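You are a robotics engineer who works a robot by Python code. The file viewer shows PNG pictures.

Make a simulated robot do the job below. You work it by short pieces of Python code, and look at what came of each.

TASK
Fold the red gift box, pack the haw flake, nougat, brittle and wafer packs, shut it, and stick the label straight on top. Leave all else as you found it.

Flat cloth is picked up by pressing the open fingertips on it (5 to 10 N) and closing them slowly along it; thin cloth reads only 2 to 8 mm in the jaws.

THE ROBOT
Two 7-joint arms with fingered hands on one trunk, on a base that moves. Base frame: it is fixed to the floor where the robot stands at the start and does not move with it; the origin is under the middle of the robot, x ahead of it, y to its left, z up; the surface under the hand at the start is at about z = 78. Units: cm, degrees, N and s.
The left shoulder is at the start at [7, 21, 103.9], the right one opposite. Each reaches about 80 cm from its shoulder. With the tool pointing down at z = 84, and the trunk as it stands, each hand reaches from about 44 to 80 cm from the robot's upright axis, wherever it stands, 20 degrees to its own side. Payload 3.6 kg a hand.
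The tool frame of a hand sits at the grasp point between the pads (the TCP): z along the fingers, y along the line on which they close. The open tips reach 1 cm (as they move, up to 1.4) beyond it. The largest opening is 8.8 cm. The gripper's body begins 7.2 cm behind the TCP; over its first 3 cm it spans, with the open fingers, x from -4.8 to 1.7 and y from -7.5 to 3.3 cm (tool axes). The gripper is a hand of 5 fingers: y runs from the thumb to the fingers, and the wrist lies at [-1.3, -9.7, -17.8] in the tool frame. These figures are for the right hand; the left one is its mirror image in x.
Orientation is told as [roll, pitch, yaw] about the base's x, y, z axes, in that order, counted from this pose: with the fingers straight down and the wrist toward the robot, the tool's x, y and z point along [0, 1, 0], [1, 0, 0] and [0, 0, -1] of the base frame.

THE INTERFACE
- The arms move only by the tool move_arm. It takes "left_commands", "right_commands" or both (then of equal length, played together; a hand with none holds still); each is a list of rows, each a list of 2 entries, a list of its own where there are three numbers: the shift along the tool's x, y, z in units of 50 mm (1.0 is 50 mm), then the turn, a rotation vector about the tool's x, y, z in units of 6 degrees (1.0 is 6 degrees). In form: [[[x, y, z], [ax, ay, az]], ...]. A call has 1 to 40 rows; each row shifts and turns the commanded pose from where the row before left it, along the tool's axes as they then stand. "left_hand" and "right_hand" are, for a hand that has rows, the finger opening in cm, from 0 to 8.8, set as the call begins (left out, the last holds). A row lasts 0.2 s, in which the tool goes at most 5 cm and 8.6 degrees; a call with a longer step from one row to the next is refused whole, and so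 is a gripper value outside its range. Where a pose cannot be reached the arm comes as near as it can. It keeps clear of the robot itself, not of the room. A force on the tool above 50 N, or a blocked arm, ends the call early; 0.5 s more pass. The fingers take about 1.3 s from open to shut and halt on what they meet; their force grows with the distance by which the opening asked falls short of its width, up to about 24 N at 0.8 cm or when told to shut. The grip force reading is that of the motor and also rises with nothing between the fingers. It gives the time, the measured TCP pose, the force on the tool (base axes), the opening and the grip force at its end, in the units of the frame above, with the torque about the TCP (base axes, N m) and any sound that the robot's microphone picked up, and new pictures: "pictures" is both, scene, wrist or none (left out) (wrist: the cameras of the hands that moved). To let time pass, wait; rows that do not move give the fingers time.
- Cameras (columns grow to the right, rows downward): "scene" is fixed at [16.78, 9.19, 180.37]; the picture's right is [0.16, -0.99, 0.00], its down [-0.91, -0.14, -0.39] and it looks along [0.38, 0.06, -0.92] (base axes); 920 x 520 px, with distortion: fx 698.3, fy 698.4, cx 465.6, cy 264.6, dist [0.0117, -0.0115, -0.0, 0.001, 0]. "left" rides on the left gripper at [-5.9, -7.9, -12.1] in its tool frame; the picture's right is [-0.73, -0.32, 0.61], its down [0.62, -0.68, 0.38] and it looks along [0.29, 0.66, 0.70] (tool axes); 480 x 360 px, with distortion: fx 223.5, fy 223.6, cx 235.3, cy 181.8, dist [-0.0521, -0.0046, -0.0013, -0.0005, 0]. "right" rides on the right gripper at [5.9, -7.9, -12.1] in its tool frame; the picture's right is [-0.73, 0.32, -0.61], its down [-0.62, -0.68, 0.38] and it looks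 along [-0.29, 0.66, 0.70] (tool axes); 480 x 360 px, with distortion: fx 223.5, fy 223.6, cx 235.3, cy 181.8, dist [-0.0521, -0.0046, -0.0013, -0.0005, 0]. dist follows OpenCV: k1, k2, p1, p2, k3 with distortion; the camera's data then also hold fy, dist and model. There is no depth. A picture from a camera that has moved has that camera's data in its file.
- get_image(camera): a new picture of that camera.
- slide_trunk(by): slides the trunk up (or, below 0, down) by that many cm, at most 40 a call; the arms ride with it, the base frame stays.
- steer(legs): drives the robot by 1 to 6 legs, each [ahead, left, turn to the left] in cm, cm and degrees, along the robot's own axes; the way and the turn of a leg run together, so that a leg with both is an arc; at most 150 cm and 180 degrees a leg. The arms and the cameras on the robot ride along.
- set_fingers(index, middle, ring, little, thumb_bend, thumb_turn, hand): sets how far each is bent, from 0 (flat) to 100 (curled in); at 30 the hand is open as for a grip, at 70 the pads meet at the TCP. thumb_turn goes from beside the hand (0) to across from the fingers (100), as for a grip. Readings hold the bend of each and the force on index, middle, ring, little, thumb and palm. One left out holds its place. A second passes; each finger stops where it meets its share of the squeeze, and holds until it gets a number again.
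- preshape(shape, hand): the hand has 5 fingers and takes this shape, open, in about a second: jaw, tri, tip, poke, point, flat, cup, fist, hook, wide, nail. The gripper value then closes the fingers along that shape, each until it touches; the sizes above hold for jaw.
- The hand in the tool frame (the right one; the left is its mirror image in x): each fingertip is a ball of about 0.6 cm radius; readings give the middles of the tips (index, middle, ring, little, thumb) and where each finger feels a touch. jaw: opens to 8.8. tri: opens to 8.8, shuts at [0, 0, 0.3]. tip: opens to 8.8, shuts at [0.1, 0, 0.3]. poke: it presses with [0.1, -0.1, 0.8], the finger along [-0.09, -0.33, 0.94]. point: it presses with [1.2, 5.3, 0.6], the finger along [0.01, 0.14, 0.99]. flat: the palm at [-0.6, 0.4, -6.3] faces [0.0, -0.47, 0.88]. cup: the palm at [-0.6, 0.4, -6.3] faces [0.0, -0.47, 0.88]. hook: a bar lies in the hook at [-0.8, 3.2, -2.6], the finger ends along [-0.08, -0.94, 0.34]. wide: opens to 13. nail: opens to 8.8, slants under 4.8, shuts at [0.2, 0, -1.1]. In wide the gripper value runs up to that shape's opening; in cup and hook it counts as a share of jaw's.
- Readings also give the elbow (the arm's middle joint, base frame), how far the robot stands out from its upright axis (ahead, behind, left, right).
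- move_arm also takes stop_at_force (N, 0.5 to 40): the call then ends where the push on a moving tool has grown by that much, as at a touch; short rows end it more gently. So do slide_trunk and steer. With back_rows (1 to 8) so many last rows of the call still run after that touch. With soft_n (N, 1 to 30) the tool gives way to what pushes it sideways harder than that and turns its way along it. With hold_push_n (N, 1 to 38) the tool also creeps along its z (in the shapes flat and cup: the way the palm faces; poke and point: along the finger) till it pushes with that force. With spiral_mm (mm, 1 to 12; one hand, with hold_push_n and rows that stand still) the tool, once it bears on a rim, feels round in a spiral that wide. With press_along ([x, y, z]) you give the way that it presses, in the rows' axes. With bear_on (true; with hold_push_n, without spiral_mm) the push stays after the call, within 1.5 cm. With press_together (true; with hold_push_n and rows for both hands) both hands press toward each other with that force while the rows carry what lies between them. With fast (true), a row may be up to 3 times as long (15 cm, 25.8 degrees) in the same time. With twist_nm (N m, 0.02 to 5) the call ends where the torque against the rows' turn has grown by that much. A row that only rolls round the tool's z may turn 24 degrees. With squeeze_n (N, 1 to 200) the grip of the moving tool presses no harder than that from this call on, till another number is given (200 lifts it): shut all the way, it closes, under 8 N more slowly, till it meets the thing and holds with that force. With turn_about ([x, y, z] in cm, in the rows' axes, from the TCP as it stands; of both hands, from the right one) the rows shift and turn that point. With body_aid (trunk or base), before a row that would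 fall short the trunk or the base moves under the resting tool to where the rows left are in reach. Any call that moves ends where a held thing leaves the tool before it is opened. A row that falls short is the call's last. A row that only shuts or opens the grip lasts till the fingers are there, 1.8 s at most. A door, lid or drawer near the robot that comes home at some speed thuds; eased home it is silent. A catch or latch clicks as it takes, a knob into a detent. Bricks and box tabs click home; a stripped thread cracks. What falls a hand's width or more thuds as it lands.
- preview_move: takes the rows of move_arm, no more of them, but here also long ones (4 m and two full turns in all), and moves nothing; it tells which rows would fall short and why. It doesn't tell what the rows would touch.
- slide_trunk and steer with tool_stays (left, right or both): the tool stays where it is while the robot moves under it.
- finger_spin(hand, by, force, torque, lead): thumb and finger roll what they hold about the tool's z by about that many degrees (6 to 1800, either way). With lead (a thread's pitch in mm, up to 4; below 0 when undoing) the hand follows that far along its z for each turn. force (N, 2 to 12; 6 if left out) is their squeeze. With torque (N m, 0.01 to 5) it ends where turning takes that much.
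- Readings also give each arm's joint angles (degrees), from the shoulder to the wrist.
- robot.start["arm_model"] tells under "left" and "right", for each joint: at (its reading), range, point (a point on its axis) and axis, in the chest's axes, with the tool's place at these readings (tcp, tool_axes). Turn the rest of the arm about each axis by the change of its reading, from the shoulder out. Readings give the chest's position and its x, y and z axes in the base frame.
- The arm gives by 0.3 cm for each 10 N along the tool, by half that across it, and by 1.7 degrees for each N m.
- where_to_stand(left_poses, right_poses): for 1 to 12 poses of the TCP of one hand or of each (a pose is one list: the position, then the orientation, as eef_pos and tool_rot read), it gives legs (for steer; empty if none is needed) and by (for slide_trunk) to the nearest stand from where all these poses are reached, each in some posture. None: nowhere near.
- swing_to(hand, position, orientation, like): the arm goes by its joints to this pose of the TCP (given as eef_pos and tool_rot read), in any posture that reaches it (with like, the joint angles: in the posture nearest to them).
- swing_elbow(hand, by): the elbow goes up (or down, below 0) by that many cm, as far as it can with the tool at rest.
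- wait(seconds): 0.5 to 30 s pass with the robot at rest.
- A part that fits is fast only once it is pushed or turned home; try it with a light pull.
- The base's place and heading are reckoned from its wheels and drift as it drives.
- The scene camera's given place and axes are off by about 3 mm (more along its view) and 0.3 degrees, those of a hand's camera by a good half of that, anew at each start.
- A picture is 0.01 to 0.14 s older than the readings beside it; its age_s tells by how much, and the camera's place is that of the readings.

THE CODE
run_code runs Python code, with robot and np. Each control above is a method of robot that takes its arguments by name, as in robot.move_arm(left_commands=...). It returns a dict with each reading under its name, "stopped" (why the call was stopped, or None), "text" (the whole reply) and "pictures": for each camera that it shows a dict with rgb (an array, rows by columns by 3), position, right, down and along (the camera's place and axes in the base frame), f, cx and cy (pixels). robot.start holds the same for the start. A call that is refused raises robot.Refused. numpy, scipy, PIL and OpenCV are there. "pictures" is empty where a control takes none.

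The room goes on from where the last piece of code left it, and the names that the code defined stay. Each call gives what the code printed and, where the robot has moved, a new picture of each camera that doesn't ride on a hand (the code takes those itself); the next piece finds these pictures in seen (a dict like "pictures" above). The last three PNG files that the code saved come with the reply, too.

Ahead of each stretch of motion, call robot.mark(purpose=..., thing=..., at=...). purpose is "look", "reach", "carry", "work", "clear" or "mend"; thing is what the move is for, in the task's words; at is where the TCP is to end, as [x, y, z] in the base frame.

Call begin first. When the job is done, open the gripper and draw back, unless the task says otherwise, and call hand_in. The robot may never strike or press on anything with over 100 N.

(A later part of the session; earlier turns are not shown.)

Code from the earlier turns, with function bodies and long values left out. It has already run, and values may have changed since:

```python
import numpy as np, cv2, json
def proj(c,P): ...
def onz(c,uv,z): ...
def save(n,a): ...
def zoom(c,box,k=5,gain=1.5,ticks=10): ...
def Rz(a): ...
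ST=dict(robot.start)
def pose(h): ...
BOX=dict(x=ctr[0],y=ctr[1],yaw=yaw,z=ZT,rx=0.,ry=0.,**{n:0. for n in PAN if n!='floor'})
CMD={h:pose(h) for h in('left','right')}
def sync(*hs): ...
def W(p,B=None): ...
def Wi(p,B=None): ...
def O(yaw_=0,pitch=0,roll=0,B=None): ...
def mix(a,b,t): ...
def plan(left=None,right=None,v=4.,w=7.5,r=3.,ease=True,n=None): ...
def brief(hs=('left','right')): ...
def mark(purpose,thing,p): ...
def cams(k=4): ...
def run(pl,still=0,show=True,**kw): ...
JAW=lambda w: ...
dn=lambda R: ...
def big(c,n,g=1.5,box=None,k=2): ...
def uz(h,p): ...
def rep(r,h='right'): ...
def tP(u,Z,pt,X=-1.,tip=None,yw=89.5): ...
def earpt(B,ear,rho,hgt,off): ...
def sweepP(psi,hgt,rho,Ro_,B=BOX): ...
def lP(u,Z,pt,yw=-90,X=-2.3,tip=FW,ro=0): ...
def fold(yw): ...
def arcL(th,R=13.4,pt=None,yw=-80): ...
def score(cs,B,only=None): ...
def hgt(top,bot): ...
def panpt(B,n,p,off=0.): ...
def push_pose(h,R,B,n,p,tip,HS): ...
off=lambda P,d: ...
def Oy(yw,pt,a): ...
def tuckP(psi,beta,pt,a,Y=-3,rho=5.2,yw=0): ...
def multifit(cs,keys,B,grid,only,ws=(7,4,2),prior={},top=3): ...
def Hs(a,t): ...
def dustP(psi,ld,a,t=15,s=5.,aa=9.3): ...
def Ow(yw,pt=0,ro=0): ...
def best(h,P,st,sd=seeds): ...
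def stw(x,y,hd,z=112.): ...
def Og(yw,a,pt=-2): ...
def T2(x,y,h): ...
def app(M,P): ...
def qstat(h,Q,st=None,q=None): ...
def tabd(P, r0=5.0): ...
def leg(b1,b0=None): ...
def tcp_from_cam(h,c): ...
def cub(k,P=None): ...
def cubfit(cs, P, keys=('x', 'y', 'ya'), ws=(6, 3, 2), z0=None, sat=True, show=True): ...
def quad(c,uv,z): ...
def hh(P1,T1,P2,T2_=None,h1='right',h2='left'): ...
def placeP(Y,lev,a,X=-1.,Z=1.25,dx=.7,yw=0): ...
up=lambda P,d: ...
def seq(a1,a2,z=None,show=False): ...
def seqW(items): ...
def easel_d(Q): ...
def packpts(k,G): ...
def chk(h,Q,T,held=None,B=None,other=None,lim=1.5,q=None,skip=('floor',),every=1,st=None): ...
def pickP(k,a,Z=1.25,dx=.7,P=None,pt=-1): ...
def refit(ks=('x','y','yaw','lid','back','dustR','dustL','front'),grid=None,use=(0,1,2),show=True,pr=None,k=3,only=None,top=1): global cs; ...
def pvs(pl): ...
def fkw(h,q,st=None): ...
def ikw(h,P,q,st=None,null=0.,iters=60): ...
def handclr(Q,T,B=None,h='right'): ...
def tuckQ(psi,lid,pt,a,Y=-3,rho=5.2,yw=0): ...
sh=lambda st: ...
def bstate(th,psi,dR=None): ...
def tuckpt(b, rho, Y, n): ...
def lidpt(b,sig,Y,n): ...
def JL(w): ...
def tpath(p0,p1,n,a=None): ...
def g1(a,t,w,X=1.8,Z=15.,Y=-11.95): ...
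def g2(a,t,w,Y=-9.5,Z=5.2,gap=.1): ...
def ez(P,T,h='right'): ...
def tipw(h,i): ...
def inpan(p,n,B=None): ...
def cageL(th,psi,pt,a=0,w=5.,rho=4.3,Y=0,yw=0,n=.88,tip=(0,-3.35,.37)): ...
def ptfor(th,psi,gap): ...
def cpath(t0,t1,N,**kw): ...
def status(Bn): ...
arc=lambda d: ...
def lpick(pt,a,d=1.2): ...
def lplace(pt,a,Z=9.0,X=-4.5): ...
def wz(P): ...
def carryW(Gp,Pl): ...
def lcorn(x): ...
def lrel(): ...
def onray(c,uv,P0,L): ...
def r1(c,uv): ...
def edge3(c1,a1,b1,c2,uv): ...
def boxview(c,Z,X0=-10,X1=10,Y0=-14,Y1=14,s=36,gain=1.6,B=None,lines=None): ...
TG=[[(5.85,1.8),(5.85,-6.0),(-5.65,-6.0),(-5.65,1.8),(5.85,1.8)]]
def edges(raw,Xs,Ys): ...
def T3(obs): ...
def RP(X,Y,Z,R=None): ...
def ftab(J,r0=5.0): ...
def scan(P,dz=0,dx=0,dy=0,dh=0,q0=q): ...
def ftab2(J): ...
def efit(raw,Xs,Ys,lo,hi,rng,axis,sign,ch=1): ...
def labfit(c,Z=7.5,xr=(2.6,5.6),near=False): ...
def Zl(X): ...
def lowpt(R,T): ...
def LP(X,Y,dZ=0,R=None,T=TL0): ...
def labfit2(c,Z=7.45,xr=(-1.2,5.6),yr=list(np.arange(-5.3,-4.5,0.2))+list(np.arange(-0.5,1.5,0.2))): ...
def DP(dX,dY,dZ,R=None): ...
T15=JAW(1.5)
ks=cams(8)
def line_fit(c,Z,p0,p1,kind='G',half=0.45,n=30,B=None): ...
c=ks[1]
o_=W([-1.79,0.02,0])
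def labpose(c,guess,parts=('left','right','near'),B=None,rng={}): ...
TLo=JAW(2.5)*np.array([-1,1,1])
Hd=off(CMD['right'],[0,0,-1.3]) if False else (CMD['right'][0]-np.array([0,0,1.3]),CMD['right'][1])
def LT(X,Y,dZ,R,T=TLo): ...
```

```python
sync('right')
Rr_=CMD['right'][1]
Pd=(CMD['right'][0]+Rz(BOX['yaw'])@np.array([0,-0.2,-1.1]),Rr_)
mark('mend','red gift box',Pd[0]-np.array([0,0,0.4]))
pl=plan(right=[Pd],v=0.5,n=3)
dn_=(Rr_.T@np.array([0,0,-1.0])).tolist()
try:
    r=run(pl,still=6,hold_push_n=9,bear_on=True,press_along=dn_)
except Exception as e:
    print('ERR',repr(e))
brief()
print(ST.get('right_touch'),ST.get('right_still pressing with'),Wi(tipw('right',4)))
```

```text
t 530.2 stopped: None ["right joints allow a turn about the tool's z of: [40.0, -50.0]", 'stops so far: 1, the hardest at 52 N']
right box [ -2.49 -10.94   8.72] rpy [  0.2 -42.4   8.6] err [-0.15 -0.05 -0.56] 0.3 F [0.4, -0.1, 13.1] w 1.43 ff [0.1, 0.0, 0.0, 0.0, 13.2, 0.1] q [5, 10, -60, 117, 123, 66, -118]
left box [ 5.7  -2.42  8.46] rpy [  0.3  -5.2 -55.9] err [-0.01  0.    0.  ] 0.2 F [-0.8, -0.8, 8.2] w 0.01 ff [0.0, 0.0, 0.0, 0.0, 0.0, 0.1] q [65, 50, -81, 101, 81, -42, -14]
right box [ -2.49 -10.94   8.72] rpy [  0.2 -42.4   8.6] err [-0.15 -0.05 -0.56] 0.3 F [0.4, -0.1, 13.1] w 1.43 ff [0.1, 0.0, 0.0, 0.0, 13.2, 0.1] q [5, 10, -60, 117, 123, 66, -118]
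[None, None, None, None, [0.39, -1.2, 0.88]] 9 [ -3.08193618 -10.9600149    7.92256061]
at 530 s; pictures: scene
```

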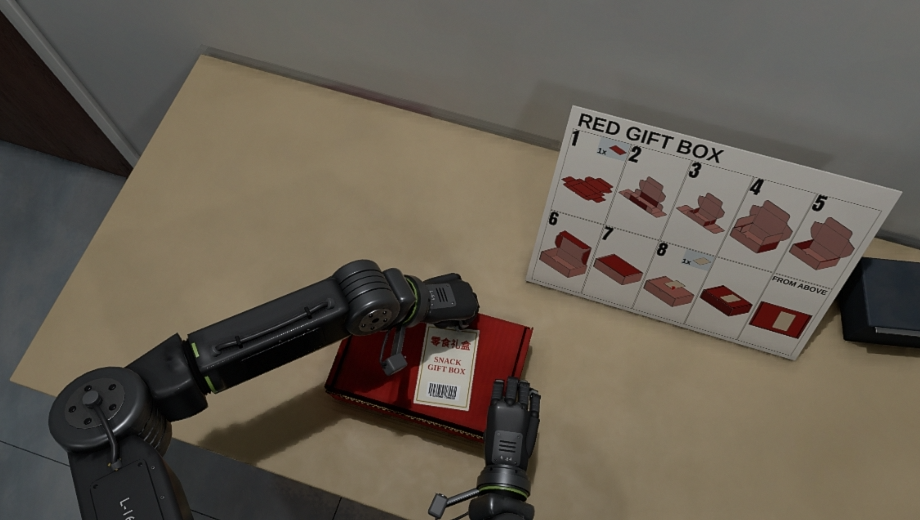

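```python
sync('left','right')
RLp=O(-62,-25)
S0=LT(-6.9,-4.1,0.9,RLp)
mark('mend','label',S0[0])
try:
    r=run(plan(left=[(CMD['left'][0]+Rz(BOX['yaw'])@np.array([0,0,1.6]),CMD['left'][1])],n=2,ease=False),show=False)
    pl=plan(left=[(W([1.0,-2.6,11.6]),mix(CMD['left'],S0,0.5)[1]),up(S0,0.9),S0],v=2.0,w=4,r=1.5)
    print(pvs(pl),len(pl['left']),min(hh(CMD['right'],T15,P,TLo)[0] for P in pl['left']))
    r=run(pl,left_hand=2.5)
except Exception as e:
    print('ERR',repr(e))
brief()
print('thumb',Wi(tipw('left',4)),ST['left_fingertips'])
ks=cams(6)
im,raw,Xs,Ys=boxview(ks[0],7.35,lines=TG); save('a.png',im)
save('b.png',np.clip(np.asarray(ks[1]['rgb']).astype(float)*1.3,0,255).astype(np.uint8).repeat(2,0).repeat(2,1))
save('c.png',zoom(ks[2],(0,100,240,300),k=4,gain=1.3))
```

```text
every row is in reach 9 1.8
t 533.6 stopped: None ["left joints allow a turn about the tool's z of: [0.0, 0.0]", 'stops so far: 1, the hardest at 52 N']
left box [-6.05 -5.33  9.15] rpy [ -0.3 -24.8 -61.9] err [ 0.11  0.21 -0.47] 0.3 F [0.5, 0.6, -0.6] w 2.49 ff [0.0, 0.1, 0.0, 0.1, 0.0, 0.1] q [49, 66, -79, 125, 81, -17, -22]
left box [-6.05 -5.33  9.15] rpy [ -0.3 -24.8 -61.9] err [ 0.11  0.21 -0.47] 0.3 F [0.5, 0.6, -0.6] w 2.49 ff [0.0, 0.1, 0.0, 0.1, 0.0, 0.1] q [49, 66, -79, 125, 81, -17, -22]
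right box [ -2.58 -10.94   9.23] rpy [  0.3 -42.1   8.5] err [-0.09  0.01  0.51] 0.3 F [0.7, 1.2, 7.9] w 1.68 ff [0.1, 0.0, 0.0, 0.0, 7.8, 0.1] q [5, 10, -60, 118, 123, 66, -119]
thumb [-6.82633298 -3.9120034   8.18092581] [[-0.58, 1.84, 0.31], [0.93, 1.76, 0.37], [2.3, 1.9, 0.06], [3.6, 2.07, -0.98], [-0.02, -1.87, 0.2]]
at 534 s; pictures: scene, a.png, b.png, c.png
```

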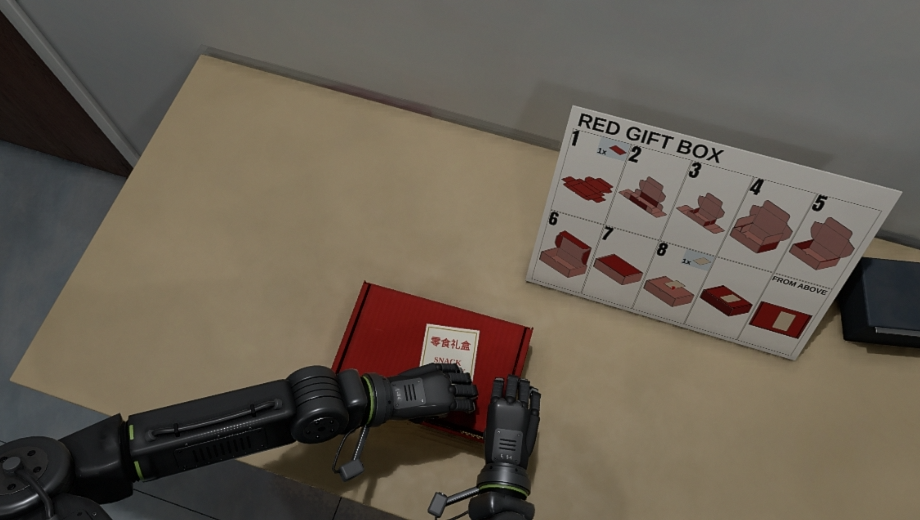

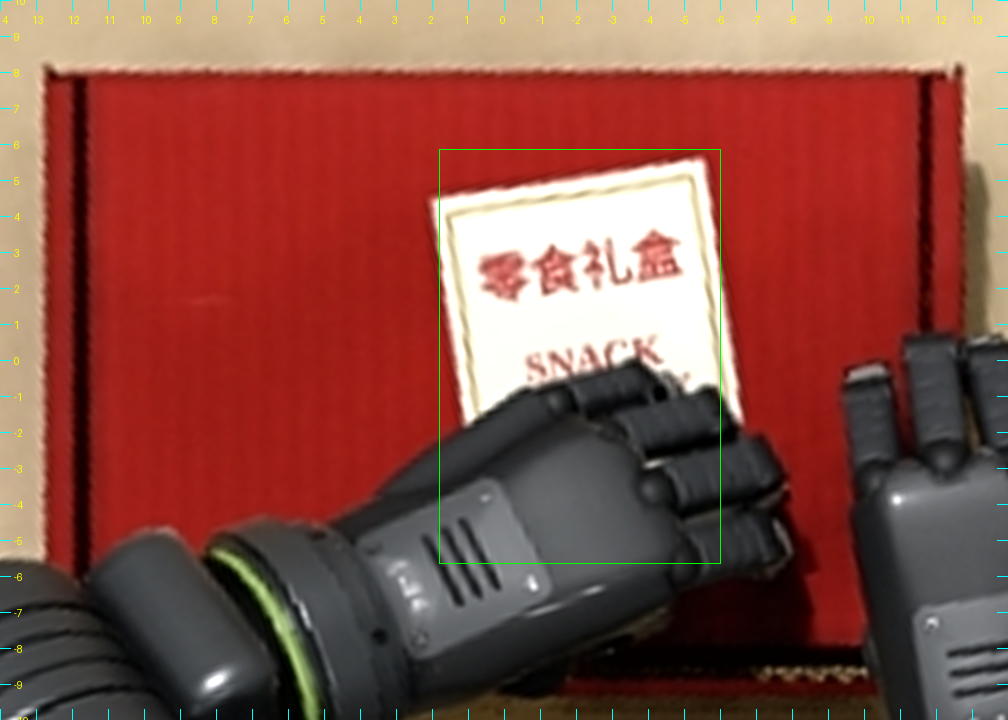

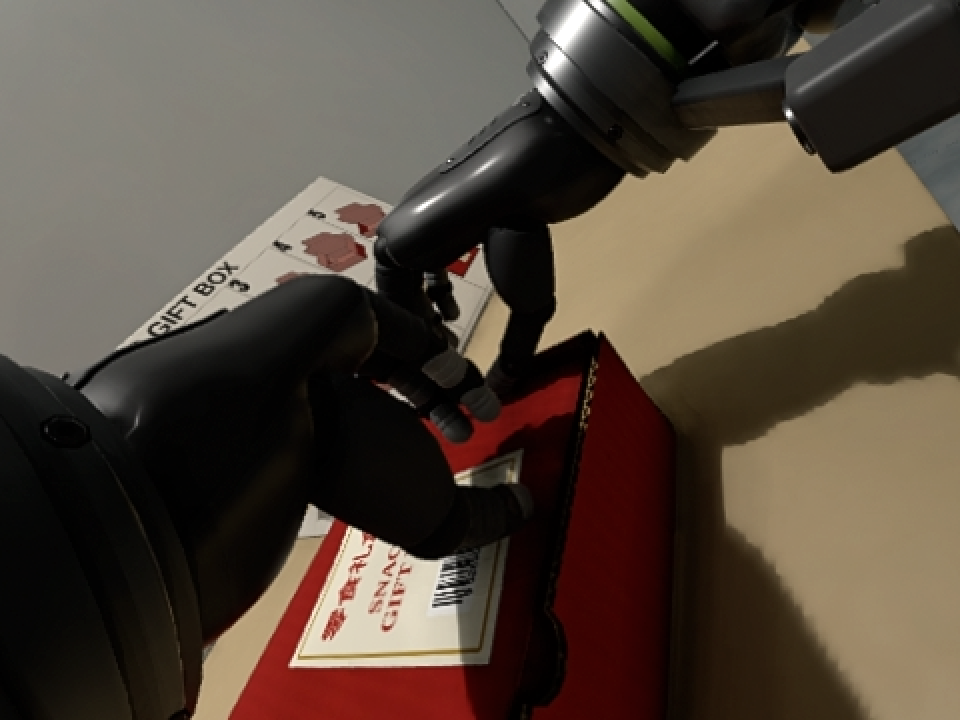

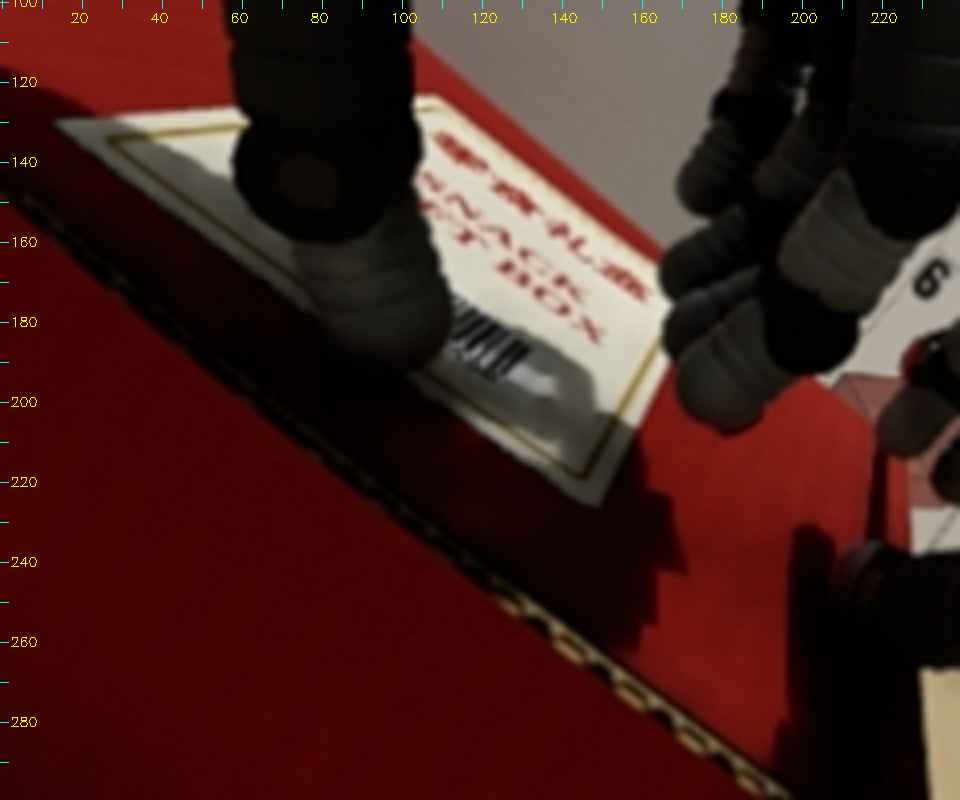

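```python
c=ks[1]
for uv in ((261,225.5),(245,332)):
    print('Lcam near corner',np.round(Wi(np.array(onz(c,uv,BOX['z']+7.2)).reshape(3)),2))
print('Lcam far-left',np.round(Wi(np.array(onz(c,(144.5,333.5),BOX['z']+7.5)).reshape(3)),2))
c=ks[2]
for uv in ((13.5,129.5),(149,226.5)):
    print('Rcam near corner',np.round(Wi(np.array(onz(c,uv,BOX['z']+7.2)).reshape(3)),2))
print('NL',T3([(ks[1],(245,332)),(ks[2],(13.5,129.5))]),'NR',T3([(ks[1],(261,225.5)),(ks[2],(149,226.5))]))
tp=tipw('left',4)
print('thumb in cams',proj(ks[1],tp),proj(ks[2],tp))
print('thumb tri',T3([(ks[1],(256,251.5)),(ks[2],(96,176.5))]))
save('a.png',zoom(ks[1],(215,200,300,290),k=10,gain=2.5,ticks=5))
sync('left')
pc,Rc=CMD['left']
def DL(dX,dY,dZ=0): return (pc+Rz(BOX['yaw'])@np.array([dX,dY,dZ]),Rc)
print(pvs(plan(left=[DL(0,0,-0.5),DL(0.35,0.05,-0.5),DL(0.97,1.37,-0.5)],v=0.3,r=0.05)))
```

```text
Lcam near corner [-5.58 -7.1   7.2 ]
Lcam near corner [-6.73  0.32  7.2 ]
Lcam far-left [4.58 1.92 7.5 ]
Rcam near corner [-6.45  0.56  7.2 ]
Rcam near corner [-5.31 -7.17  7.2 ]
NL (array([-6.82,  0.33,  7.35]), array([0.05, 0.05])) NR (array([-5.52, -7.15,  7.23]), array([0.07, 0.07]))
thumb in cams [[254.22940356 253.79717314]] [[ 95.47493214 177.5521482 ]]
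thumb tri (array([-7.07, -3.97,  8.33]), array([0.02, 0.02]))
every row is in reach
at 534 s; pictures: scene, a.png
```

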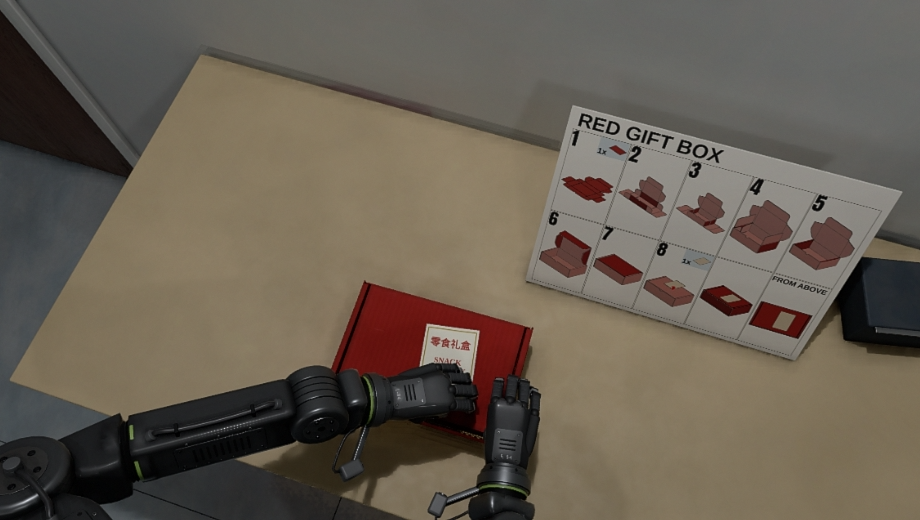

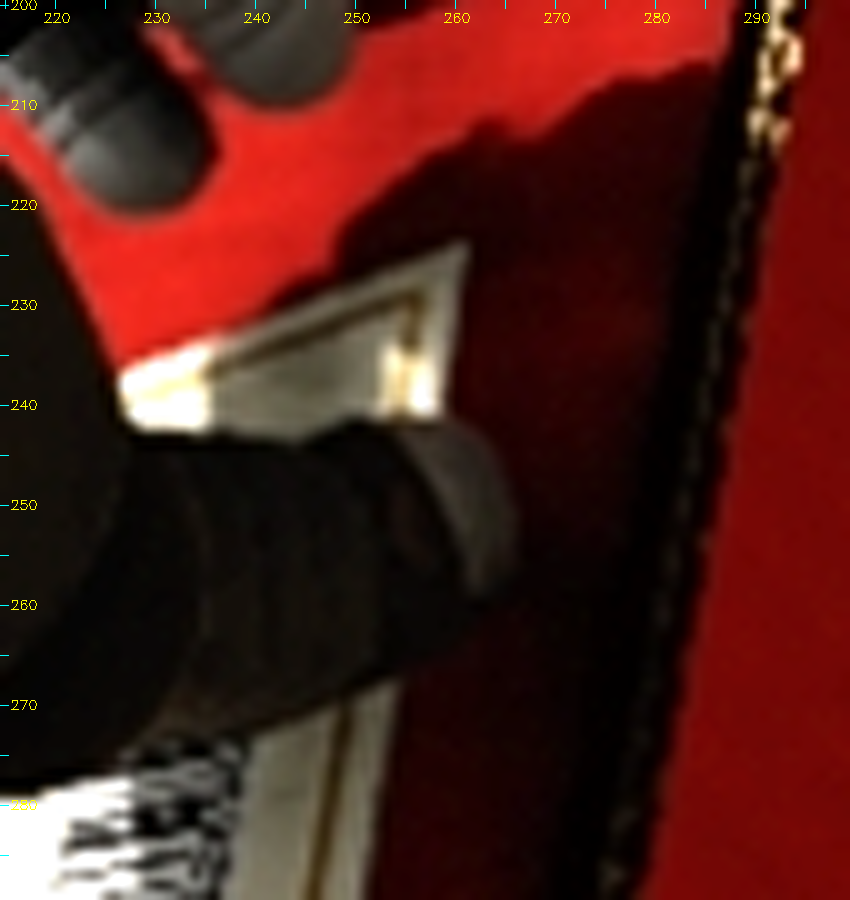

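```python
dnL=(Rc.T@np.array([0,0,-1.0])).tolist()
Q=[DL(0,0,-0.15),DL(0,0,-0.3)]+[DL(0,0,-0.3)]*5+[DL(0.2*k,0.03*k,-0.3+0.005*k) for k in (1,2,3)]+[DL(0.6+0.08*k,0.09+0.15*k,-0.28) for k in (1,2,3,4)]
mark('mend','label',Q[-1][0])
try:
    r=run({'left':Q},still=1,hold_push_n=2,press_along=dnL,bear_on=True)
except Exception as e:
    print('ERR',repr(e))
brief()
print('thumb',Wi(tipw('left',4)),ST['left_fingertips'],ST.get('left_touch'))
ks=cams(6)
im,raw,Xs,Ys=boxview(ks[0],7.35,lines=TG); save('a.png',im)
save('b.png',zoom(ks[1],(130,190,310,350),k=5,gain=1.8))
save('c.png',zoom(ks[2],(0,100,240,300),k=4,gain=1.5))
```

```text
t 537.0 stopped: None ["left joints allow a turn about the tool's z of: [0.0, 0.0]", 'stops so far: 1, the hardest at 52 N']
left box [-5.22 -4.73  9.11] rpy [ -0.3 -24.7 -61.8] err [-0.1  -0.08  0.24] 0.1 F [-1.3, -0.9, 1.1] w 2.49 ff [0.1, 0.0, 0.1, 0.1, 1.8, 0.1] q [49, 66, -79, 123, 88, -17, -29]
left box [-5.22 -4.73  9.11] rpy [ -0.3 -24.7 -61.8] err [-0.1  -0.08  0.24] 0.1 F [-1.3, -0.9, 1.1] w 2.49 ff [0.1, 0.0, 0.1, 0.1, 1.8, 0.1] q [49, 66, -79, 123, 88, -17, -29]
right box [ -2.63 -10.83   8.98] rpy [  0.3 -42.1   8.6] err [-0.12  0.13  0.26] 0.3 F [-3.2, 0.1, 8.6] w 1.56 ff [0.0, 0.0, 0.0, 0.0, 8.9, 0.0] q [5, 10, -60, 117, 123, 66, -119]
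thumb [-6.00150272 -3.31634116  8.14374371] [[-0.58, 1.84, 0.31], [0.93, 1.76, 0.37], [2.3, 1.9, 0.06], [3.6, 2.07, -0.98], [-0.02, -1.87, 0.2]] [None, None, None, None, [-0.06, -2.11, 1.0]]
at 537 s; pictures: scene, a.png, b.png, c.png
```

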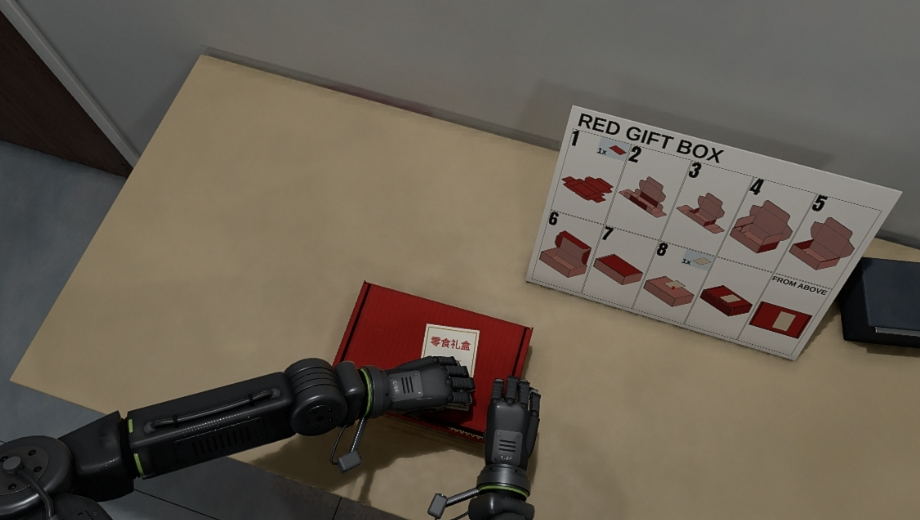

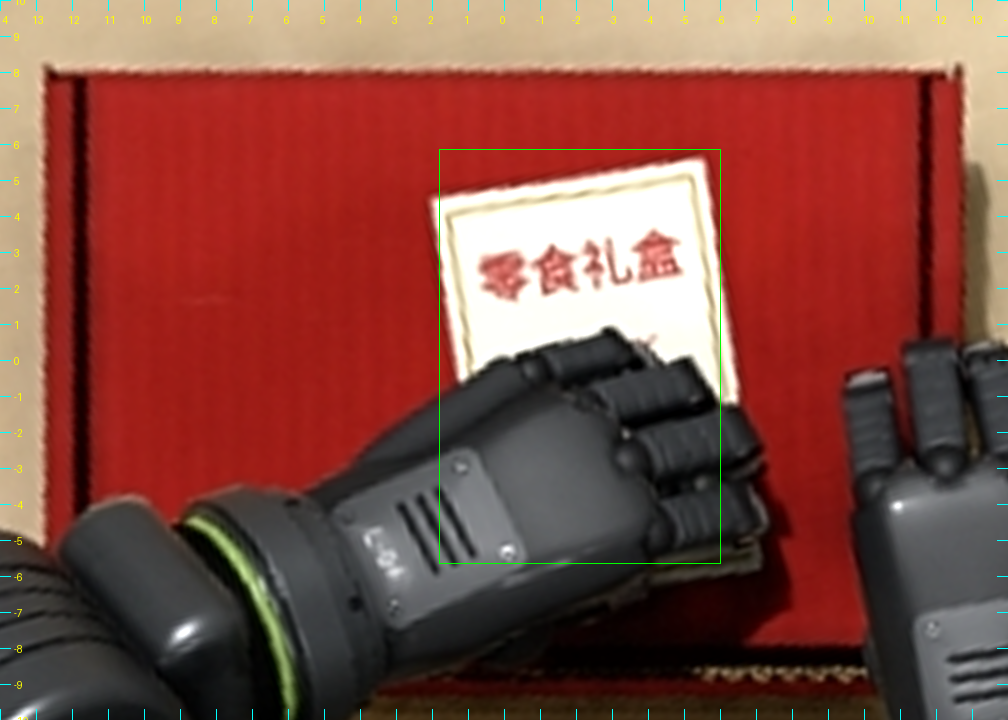

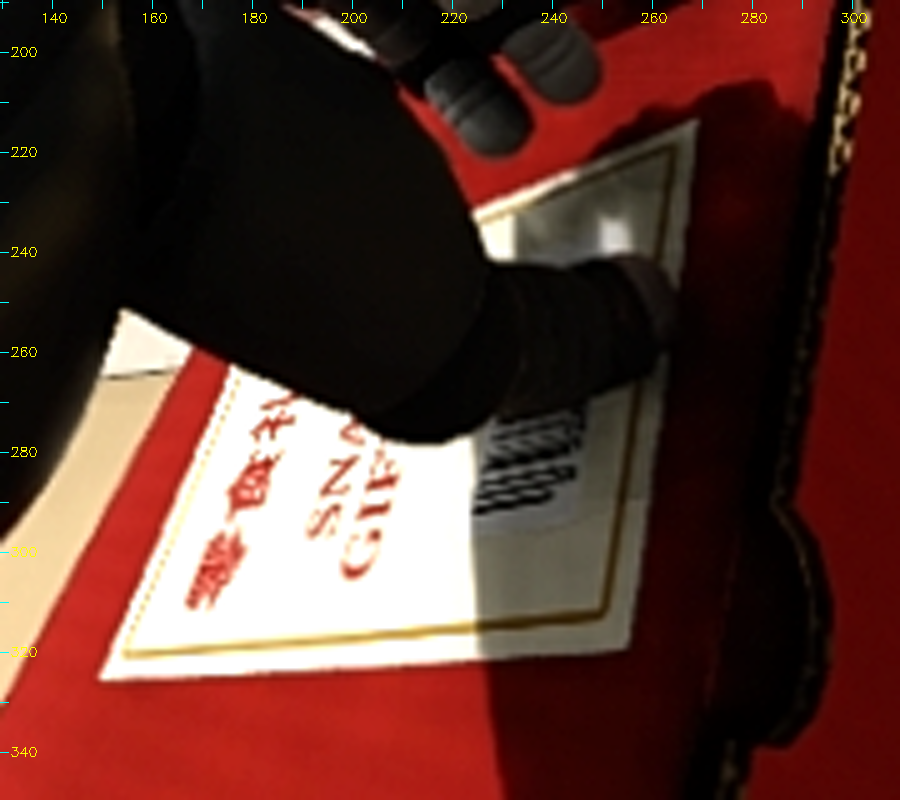

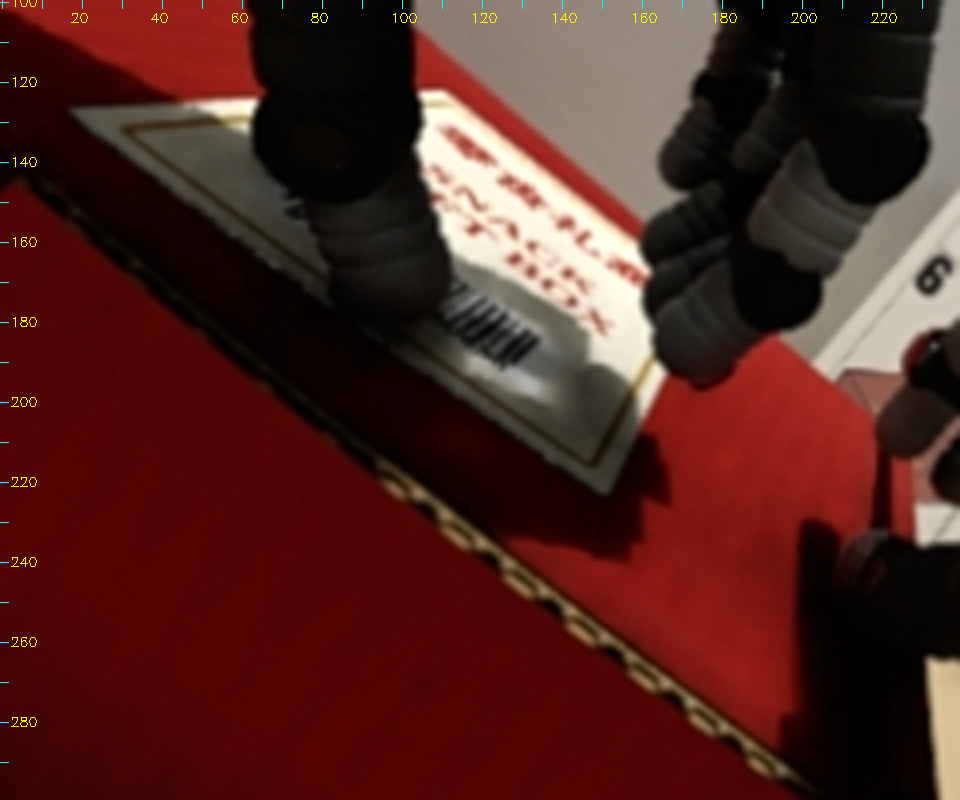

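```python
import linecache
keys=[k for k in linecache.cache if str(k).startswith('code')]
print(len(keys),keys[:5],keys[-3:])
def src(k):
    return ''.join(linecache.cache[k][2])
hits=[k for k in keys if 'nail' in src(k)]
print(hits)
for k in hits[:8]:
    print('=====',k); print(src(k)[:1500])
```

```text
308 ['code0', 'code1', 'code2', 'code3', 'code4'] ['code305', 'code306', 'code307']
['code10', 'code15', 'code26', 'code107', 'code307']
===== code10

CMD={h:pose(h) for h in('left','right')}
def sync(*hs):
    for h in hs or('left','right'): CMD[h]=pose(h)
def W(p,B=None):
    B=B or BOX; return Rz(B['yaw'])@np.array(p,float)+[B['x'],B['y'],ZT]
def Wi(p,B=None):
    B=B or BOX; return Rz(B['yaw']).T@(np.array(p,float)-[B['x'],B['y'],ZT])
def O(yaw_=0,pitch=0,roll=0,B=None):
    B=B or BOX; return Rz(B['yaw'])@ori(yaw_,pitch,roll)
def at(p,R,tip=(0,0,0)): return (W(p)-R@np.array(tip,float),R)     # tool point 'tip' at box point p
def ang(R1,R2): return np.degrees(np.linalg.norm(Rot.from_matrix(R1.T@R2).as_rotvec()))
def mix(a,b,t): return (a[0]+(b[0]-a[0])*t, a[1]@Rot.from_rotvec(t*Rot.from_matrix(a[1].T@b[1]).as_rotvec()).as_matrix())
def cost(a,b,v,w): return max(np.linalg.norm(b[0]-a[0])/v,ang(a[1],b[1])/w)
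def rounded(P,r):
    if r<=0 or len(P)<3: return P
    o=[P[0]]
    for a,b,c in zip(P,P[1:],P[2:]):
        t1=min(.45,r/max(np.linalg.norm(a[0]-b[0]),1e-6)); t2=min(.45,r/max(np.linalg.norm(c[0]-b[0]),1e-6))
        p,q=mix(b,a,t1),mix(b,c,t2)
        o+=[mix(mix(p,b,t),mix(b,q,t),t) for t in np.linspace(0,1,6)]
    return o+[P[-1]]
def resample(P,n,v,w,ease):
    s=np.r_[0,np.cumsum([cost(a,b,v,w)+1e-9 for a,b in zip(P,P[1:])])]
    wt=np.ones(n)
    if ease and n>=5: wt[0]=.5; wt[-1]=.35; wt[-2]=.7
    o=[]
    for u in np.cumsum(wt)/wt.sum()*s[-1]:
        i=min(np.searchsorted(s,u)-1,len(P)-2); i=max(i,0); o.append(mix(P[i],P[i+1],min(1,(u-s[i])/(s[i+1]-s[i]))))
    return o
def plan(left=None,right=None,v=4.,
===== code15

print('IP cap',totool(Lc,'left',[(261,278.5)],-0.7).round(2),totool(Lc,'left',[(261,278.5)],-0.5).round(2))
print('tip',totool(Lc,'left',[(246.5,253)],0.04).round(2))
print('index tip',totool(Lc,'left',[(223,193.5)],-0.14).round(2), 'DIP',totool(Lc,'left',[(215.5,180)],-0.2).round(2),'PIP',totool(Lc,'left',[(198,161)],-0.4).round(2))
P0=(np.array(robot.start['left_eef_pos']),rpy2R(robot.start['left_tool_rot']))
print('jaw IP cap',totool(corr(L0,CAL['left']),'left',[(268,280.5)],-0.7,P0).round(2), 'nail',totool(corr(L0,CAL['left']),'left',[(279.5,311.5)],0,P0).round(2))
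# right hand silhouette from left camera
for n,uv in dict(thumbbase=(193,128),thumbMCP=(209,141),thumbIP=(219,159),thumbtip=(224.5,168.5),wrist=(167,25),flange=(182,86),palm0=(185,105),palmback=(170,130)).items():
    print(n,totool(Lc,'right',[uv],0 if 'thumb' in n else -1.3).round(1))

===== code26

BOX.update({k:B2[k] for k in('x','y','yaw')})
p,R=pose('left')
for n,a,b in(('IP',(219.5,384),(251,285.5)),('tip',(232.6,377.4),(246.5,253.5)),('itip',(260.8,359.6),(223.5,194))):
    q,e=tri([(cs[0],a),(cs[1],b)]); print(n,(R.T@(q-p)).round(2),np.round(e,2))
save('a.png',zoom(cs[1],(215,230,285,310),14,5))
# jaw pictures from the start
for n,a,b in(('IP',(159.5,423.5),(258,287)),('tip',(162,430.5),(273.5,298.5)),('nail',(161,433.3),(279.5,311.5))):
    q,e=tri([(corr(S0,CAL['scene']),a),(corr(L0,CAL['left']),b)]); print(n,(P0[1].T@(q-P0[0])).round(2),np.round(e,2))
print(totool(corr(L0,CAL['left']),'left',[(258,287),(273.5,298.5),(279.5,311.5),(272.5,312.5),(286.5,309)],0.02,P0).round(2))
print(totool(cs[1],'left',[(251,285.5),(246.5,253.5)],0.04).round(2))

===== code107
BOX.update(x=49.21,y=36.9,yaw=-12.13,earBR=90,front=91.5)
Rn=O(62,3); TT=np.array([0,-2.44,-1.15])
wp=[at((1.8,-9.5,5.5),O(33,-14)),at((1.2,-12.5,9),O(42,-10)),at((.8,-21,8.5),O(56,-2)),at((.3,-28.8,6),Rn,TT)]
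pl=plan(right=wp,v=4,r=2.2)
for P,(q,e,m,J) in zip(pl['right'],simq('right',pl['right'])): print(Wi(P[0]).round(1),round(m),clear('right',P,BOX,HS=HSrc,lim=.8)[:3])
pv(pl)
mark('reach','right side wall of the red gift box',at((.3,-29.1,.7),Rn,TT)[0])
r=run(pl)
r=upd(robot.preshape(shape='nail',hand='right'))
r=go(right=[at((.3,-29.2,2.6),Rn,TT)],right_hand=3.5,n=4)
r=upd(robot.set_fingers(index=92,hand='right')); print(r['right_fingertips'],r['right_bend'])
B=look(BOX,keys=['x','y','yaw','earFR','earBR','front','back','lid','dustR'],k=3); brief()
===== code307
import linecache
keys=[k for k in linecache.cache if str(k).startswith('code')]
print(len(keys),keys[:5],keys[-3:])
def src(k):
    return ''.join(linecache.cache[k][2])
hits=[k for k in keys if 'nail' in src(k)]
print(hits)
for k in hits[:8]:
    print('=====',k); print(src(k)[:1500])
at 537 s; pictures: none, as the robot has not moved
```

```python
ks=cams(10)
print(labpose(ks[0],(-0.65,-2.6,8.3),parts=('left','right','far'),rng={'left':(0.58,1),'right':(0.5,1)}))
print(labpose(ks[0],(-0.65,-2.6,8.3),parts=('far',),rng={'far':(0.8,1.03)}))
print('back',line_fit(ks[0],7.5,(8.1,-5),(8.1,-11)),line_fit(ks[0],7.5,(8.1,10),(8.1,-11)))
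p,R=pose('left'); print('touch',Wi(p+R@np.array(ST['left_touch'][4])))
p,R=pose('right'); print('touchR',Wi(p+R@np.array(ST['right_touch'][4])),ST['right_touch'][4],ST['right_fingertips'][4])
save('a.png',zoom(ks[2],(60,130,160,230),k=10,gain=3.5,ticks=5))
save('b.png',zoom(ks[1],(220,205,290,325),k=9,gain=3.5,ticks=5))
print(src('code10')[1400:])
```

```text
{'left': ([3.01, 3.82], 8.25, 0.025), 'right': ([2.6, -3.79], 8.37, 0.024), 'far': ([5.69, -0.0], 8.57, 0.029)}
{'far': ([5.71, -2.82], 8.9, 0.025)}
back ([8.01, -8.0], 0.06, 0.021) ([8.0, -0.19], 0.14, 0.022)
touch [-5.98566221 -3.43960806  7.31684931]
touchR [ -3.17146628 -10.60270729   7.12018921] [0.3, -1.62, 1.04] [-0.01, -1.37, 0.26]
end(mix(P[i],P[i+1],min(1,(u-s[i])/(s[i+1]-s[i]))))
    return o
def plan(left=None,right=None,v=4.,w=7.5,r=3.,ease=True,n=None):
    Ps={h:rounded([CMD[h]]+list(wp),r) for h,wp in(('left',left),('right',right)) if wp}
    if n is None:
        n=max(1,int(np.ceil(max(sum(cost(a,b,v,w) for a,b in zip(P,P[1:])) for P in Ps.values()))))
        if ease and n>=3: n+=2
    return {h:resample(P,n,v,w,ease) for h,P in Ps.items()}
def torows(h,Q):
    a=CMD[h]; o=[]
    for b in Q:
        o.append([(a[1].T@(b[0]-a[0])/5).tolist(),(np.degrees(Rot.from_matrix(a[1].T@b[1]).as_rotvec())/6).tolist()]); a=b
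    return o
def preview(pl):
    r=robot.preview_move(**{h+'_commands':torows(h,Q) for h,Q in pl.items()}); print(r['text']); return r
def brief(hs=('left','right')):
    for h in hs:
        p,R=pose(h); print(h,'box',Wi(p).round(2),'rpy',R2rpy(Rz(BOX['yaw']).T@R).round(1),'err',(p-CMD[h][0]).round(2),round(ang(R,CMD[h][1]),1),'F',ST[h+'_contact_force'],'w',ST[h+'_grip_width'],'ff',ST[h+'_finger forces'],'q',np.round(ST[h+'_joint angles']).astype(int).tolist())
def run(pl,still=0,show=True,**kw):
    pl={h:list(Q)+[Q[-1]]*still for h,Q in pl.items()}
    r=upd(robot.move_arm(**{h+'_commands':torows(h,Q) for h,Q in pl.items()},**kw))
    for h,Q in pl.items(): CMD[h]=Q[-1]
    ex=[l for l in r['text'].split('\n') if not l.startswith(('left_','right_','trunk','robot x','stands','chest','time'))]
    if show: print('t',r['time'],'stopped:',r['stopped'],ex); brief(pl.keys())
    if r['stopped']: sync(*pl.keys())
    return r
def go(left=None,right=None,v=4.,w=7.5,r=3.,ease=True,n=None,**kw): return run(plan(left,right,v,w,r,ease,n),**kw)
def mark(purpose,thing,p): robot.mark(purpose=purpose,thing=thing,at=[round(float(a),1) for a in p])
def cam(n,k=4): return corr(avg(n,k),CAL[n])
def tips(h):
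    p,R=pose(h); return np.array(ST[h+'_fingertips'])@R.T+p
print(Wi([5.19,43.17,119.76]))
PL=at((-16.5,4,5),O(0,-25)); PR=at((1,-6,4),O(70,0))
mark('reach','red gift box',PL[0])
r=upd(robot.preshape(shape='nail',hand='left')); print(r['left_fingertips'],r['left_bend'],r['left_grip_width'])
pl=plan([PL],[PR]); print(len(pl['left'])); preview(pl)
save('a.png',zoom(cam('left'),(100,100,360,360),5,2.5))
at 537 s; pictures: a.png, b.png
```

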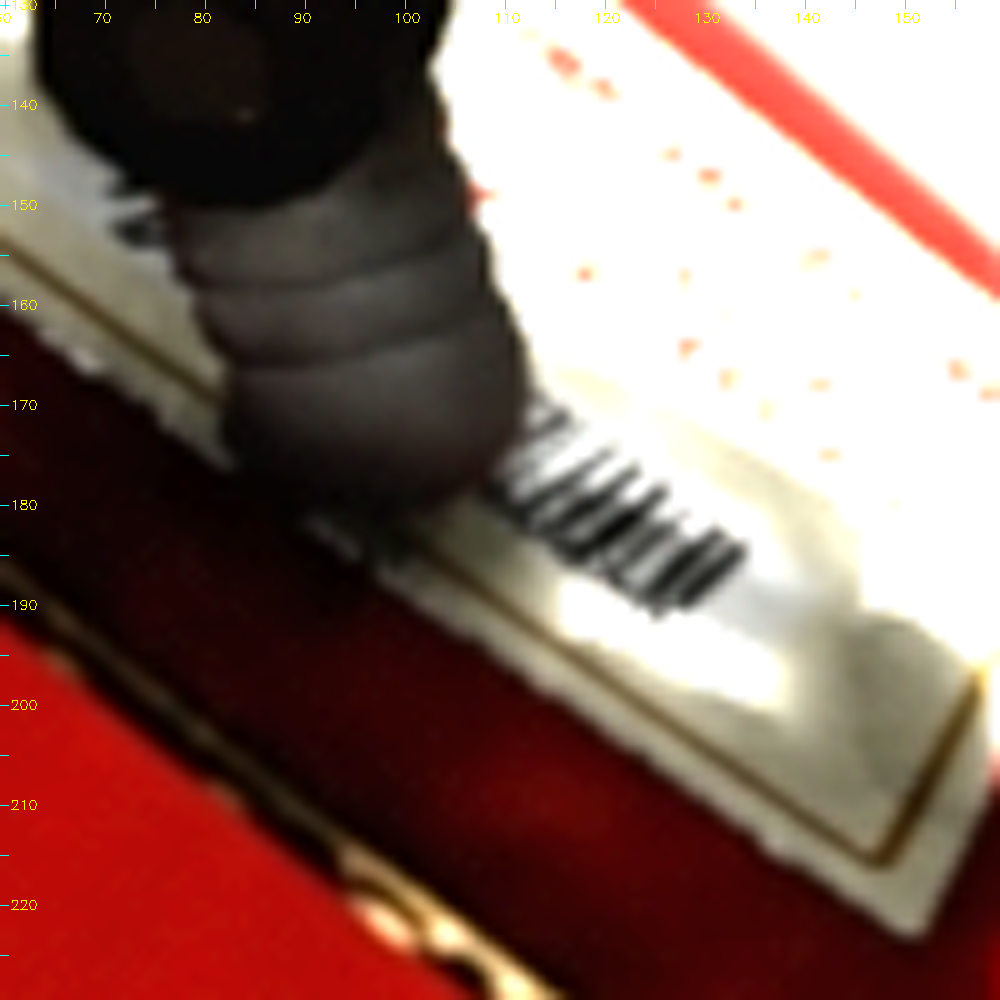

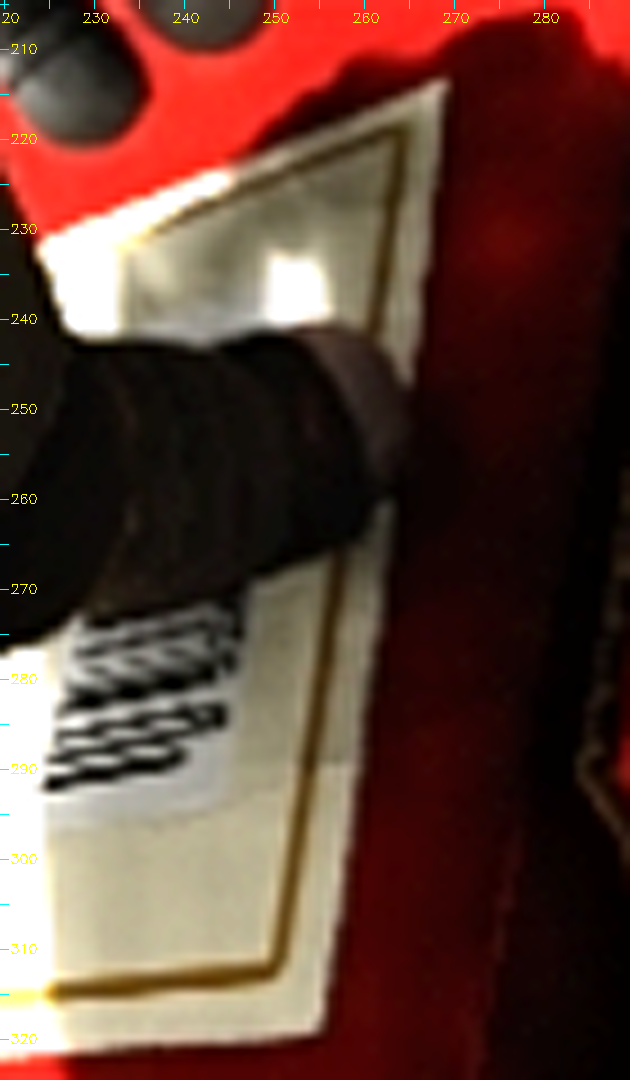

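```python
sync('left')
pc,Rc=CMD['left']
dnL=(Rc.T@np.array([0,0,-1.0])).tolist()
Q=[DL(0.1,0,0),DL(0.2,0,0),DL(0.3,0,0)]+[DL(0.3,0,0)]*3+[DL(0.3+0.06*k,0.16*k,0) for k in range(1,7)]
mark('mend','label',Q[-1][0])
try:
    r=run({'left':Q},still=2,hold_push_n=10,press_along=dnL,bear_on=True)
except Exception as e:
    print('ERR',repr(e))
brief()
print('thumb',Wi(tipw('left',4)),ST['left_fingertips'][4],ST.get('left_touch'),ST.get('left_mean force'))
ks=cams(6)
im,raw,Xs,Ys=boxview(ks[0],7.35,lines=TG); save('a.png',im)
save('b.png',zoom(ks[1],(130,190,310,350),k=5,gain=1.8))
save('c.png',zoom(ks[2],(0,100,240,300),k=4,gain=1.5))
```

```text
t 540.5 stopped: None ["left joints allow a turn about the tool's z of: [240.0, 0.0]", 'stops so far: 1, the hardest at 52 N']
left box [-4.69 -3.79  8.89] rpy [ -0.3 -24.7 -61.8] err [-0.13 -0.   -0.22] 0.0 F [-2.9, -2.7, 12.8] w 2.44 ff [0.0, 0.0, 0.0, 0.0, 12.8, 0.1] q [48, 67, -78, 121, 96, -18, -37]
left box [-4.69 -3.79  8.89] rpy [ -0.3 -24.7 -61.8] err [-0.13 -0.   -0.22] 0.0 F [-2.9, -2.7, 12.8] w 2.44 ff [0.0, 0.0, 0.0, 0.0, 12.8, 0.1] q [48, 67, -78, 121, 96, -18, -37]
right box [ -2.67 -10.96   8.91] rpy [  0.2 -42.3   8.5] err [-0.18  0.01  0.19] 0.1 F [1.1, 1.3, 8.6] w 1.54 ff [0.0, 0.0, 0.0, 0.0, 8.8, 0.0] q [5, 10, -60, 117, 123, 66, -118]
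thumb [-5.24383157 -2.50705575  7.9919323 ] [0.12, -1.64, 0.23] [None, None, None, None, [-0.21, -1.93, 1.05]] [-2.03, -2.46, 10.82]
at 540 s; pictures: scene, a.png, b.png, c.png
```

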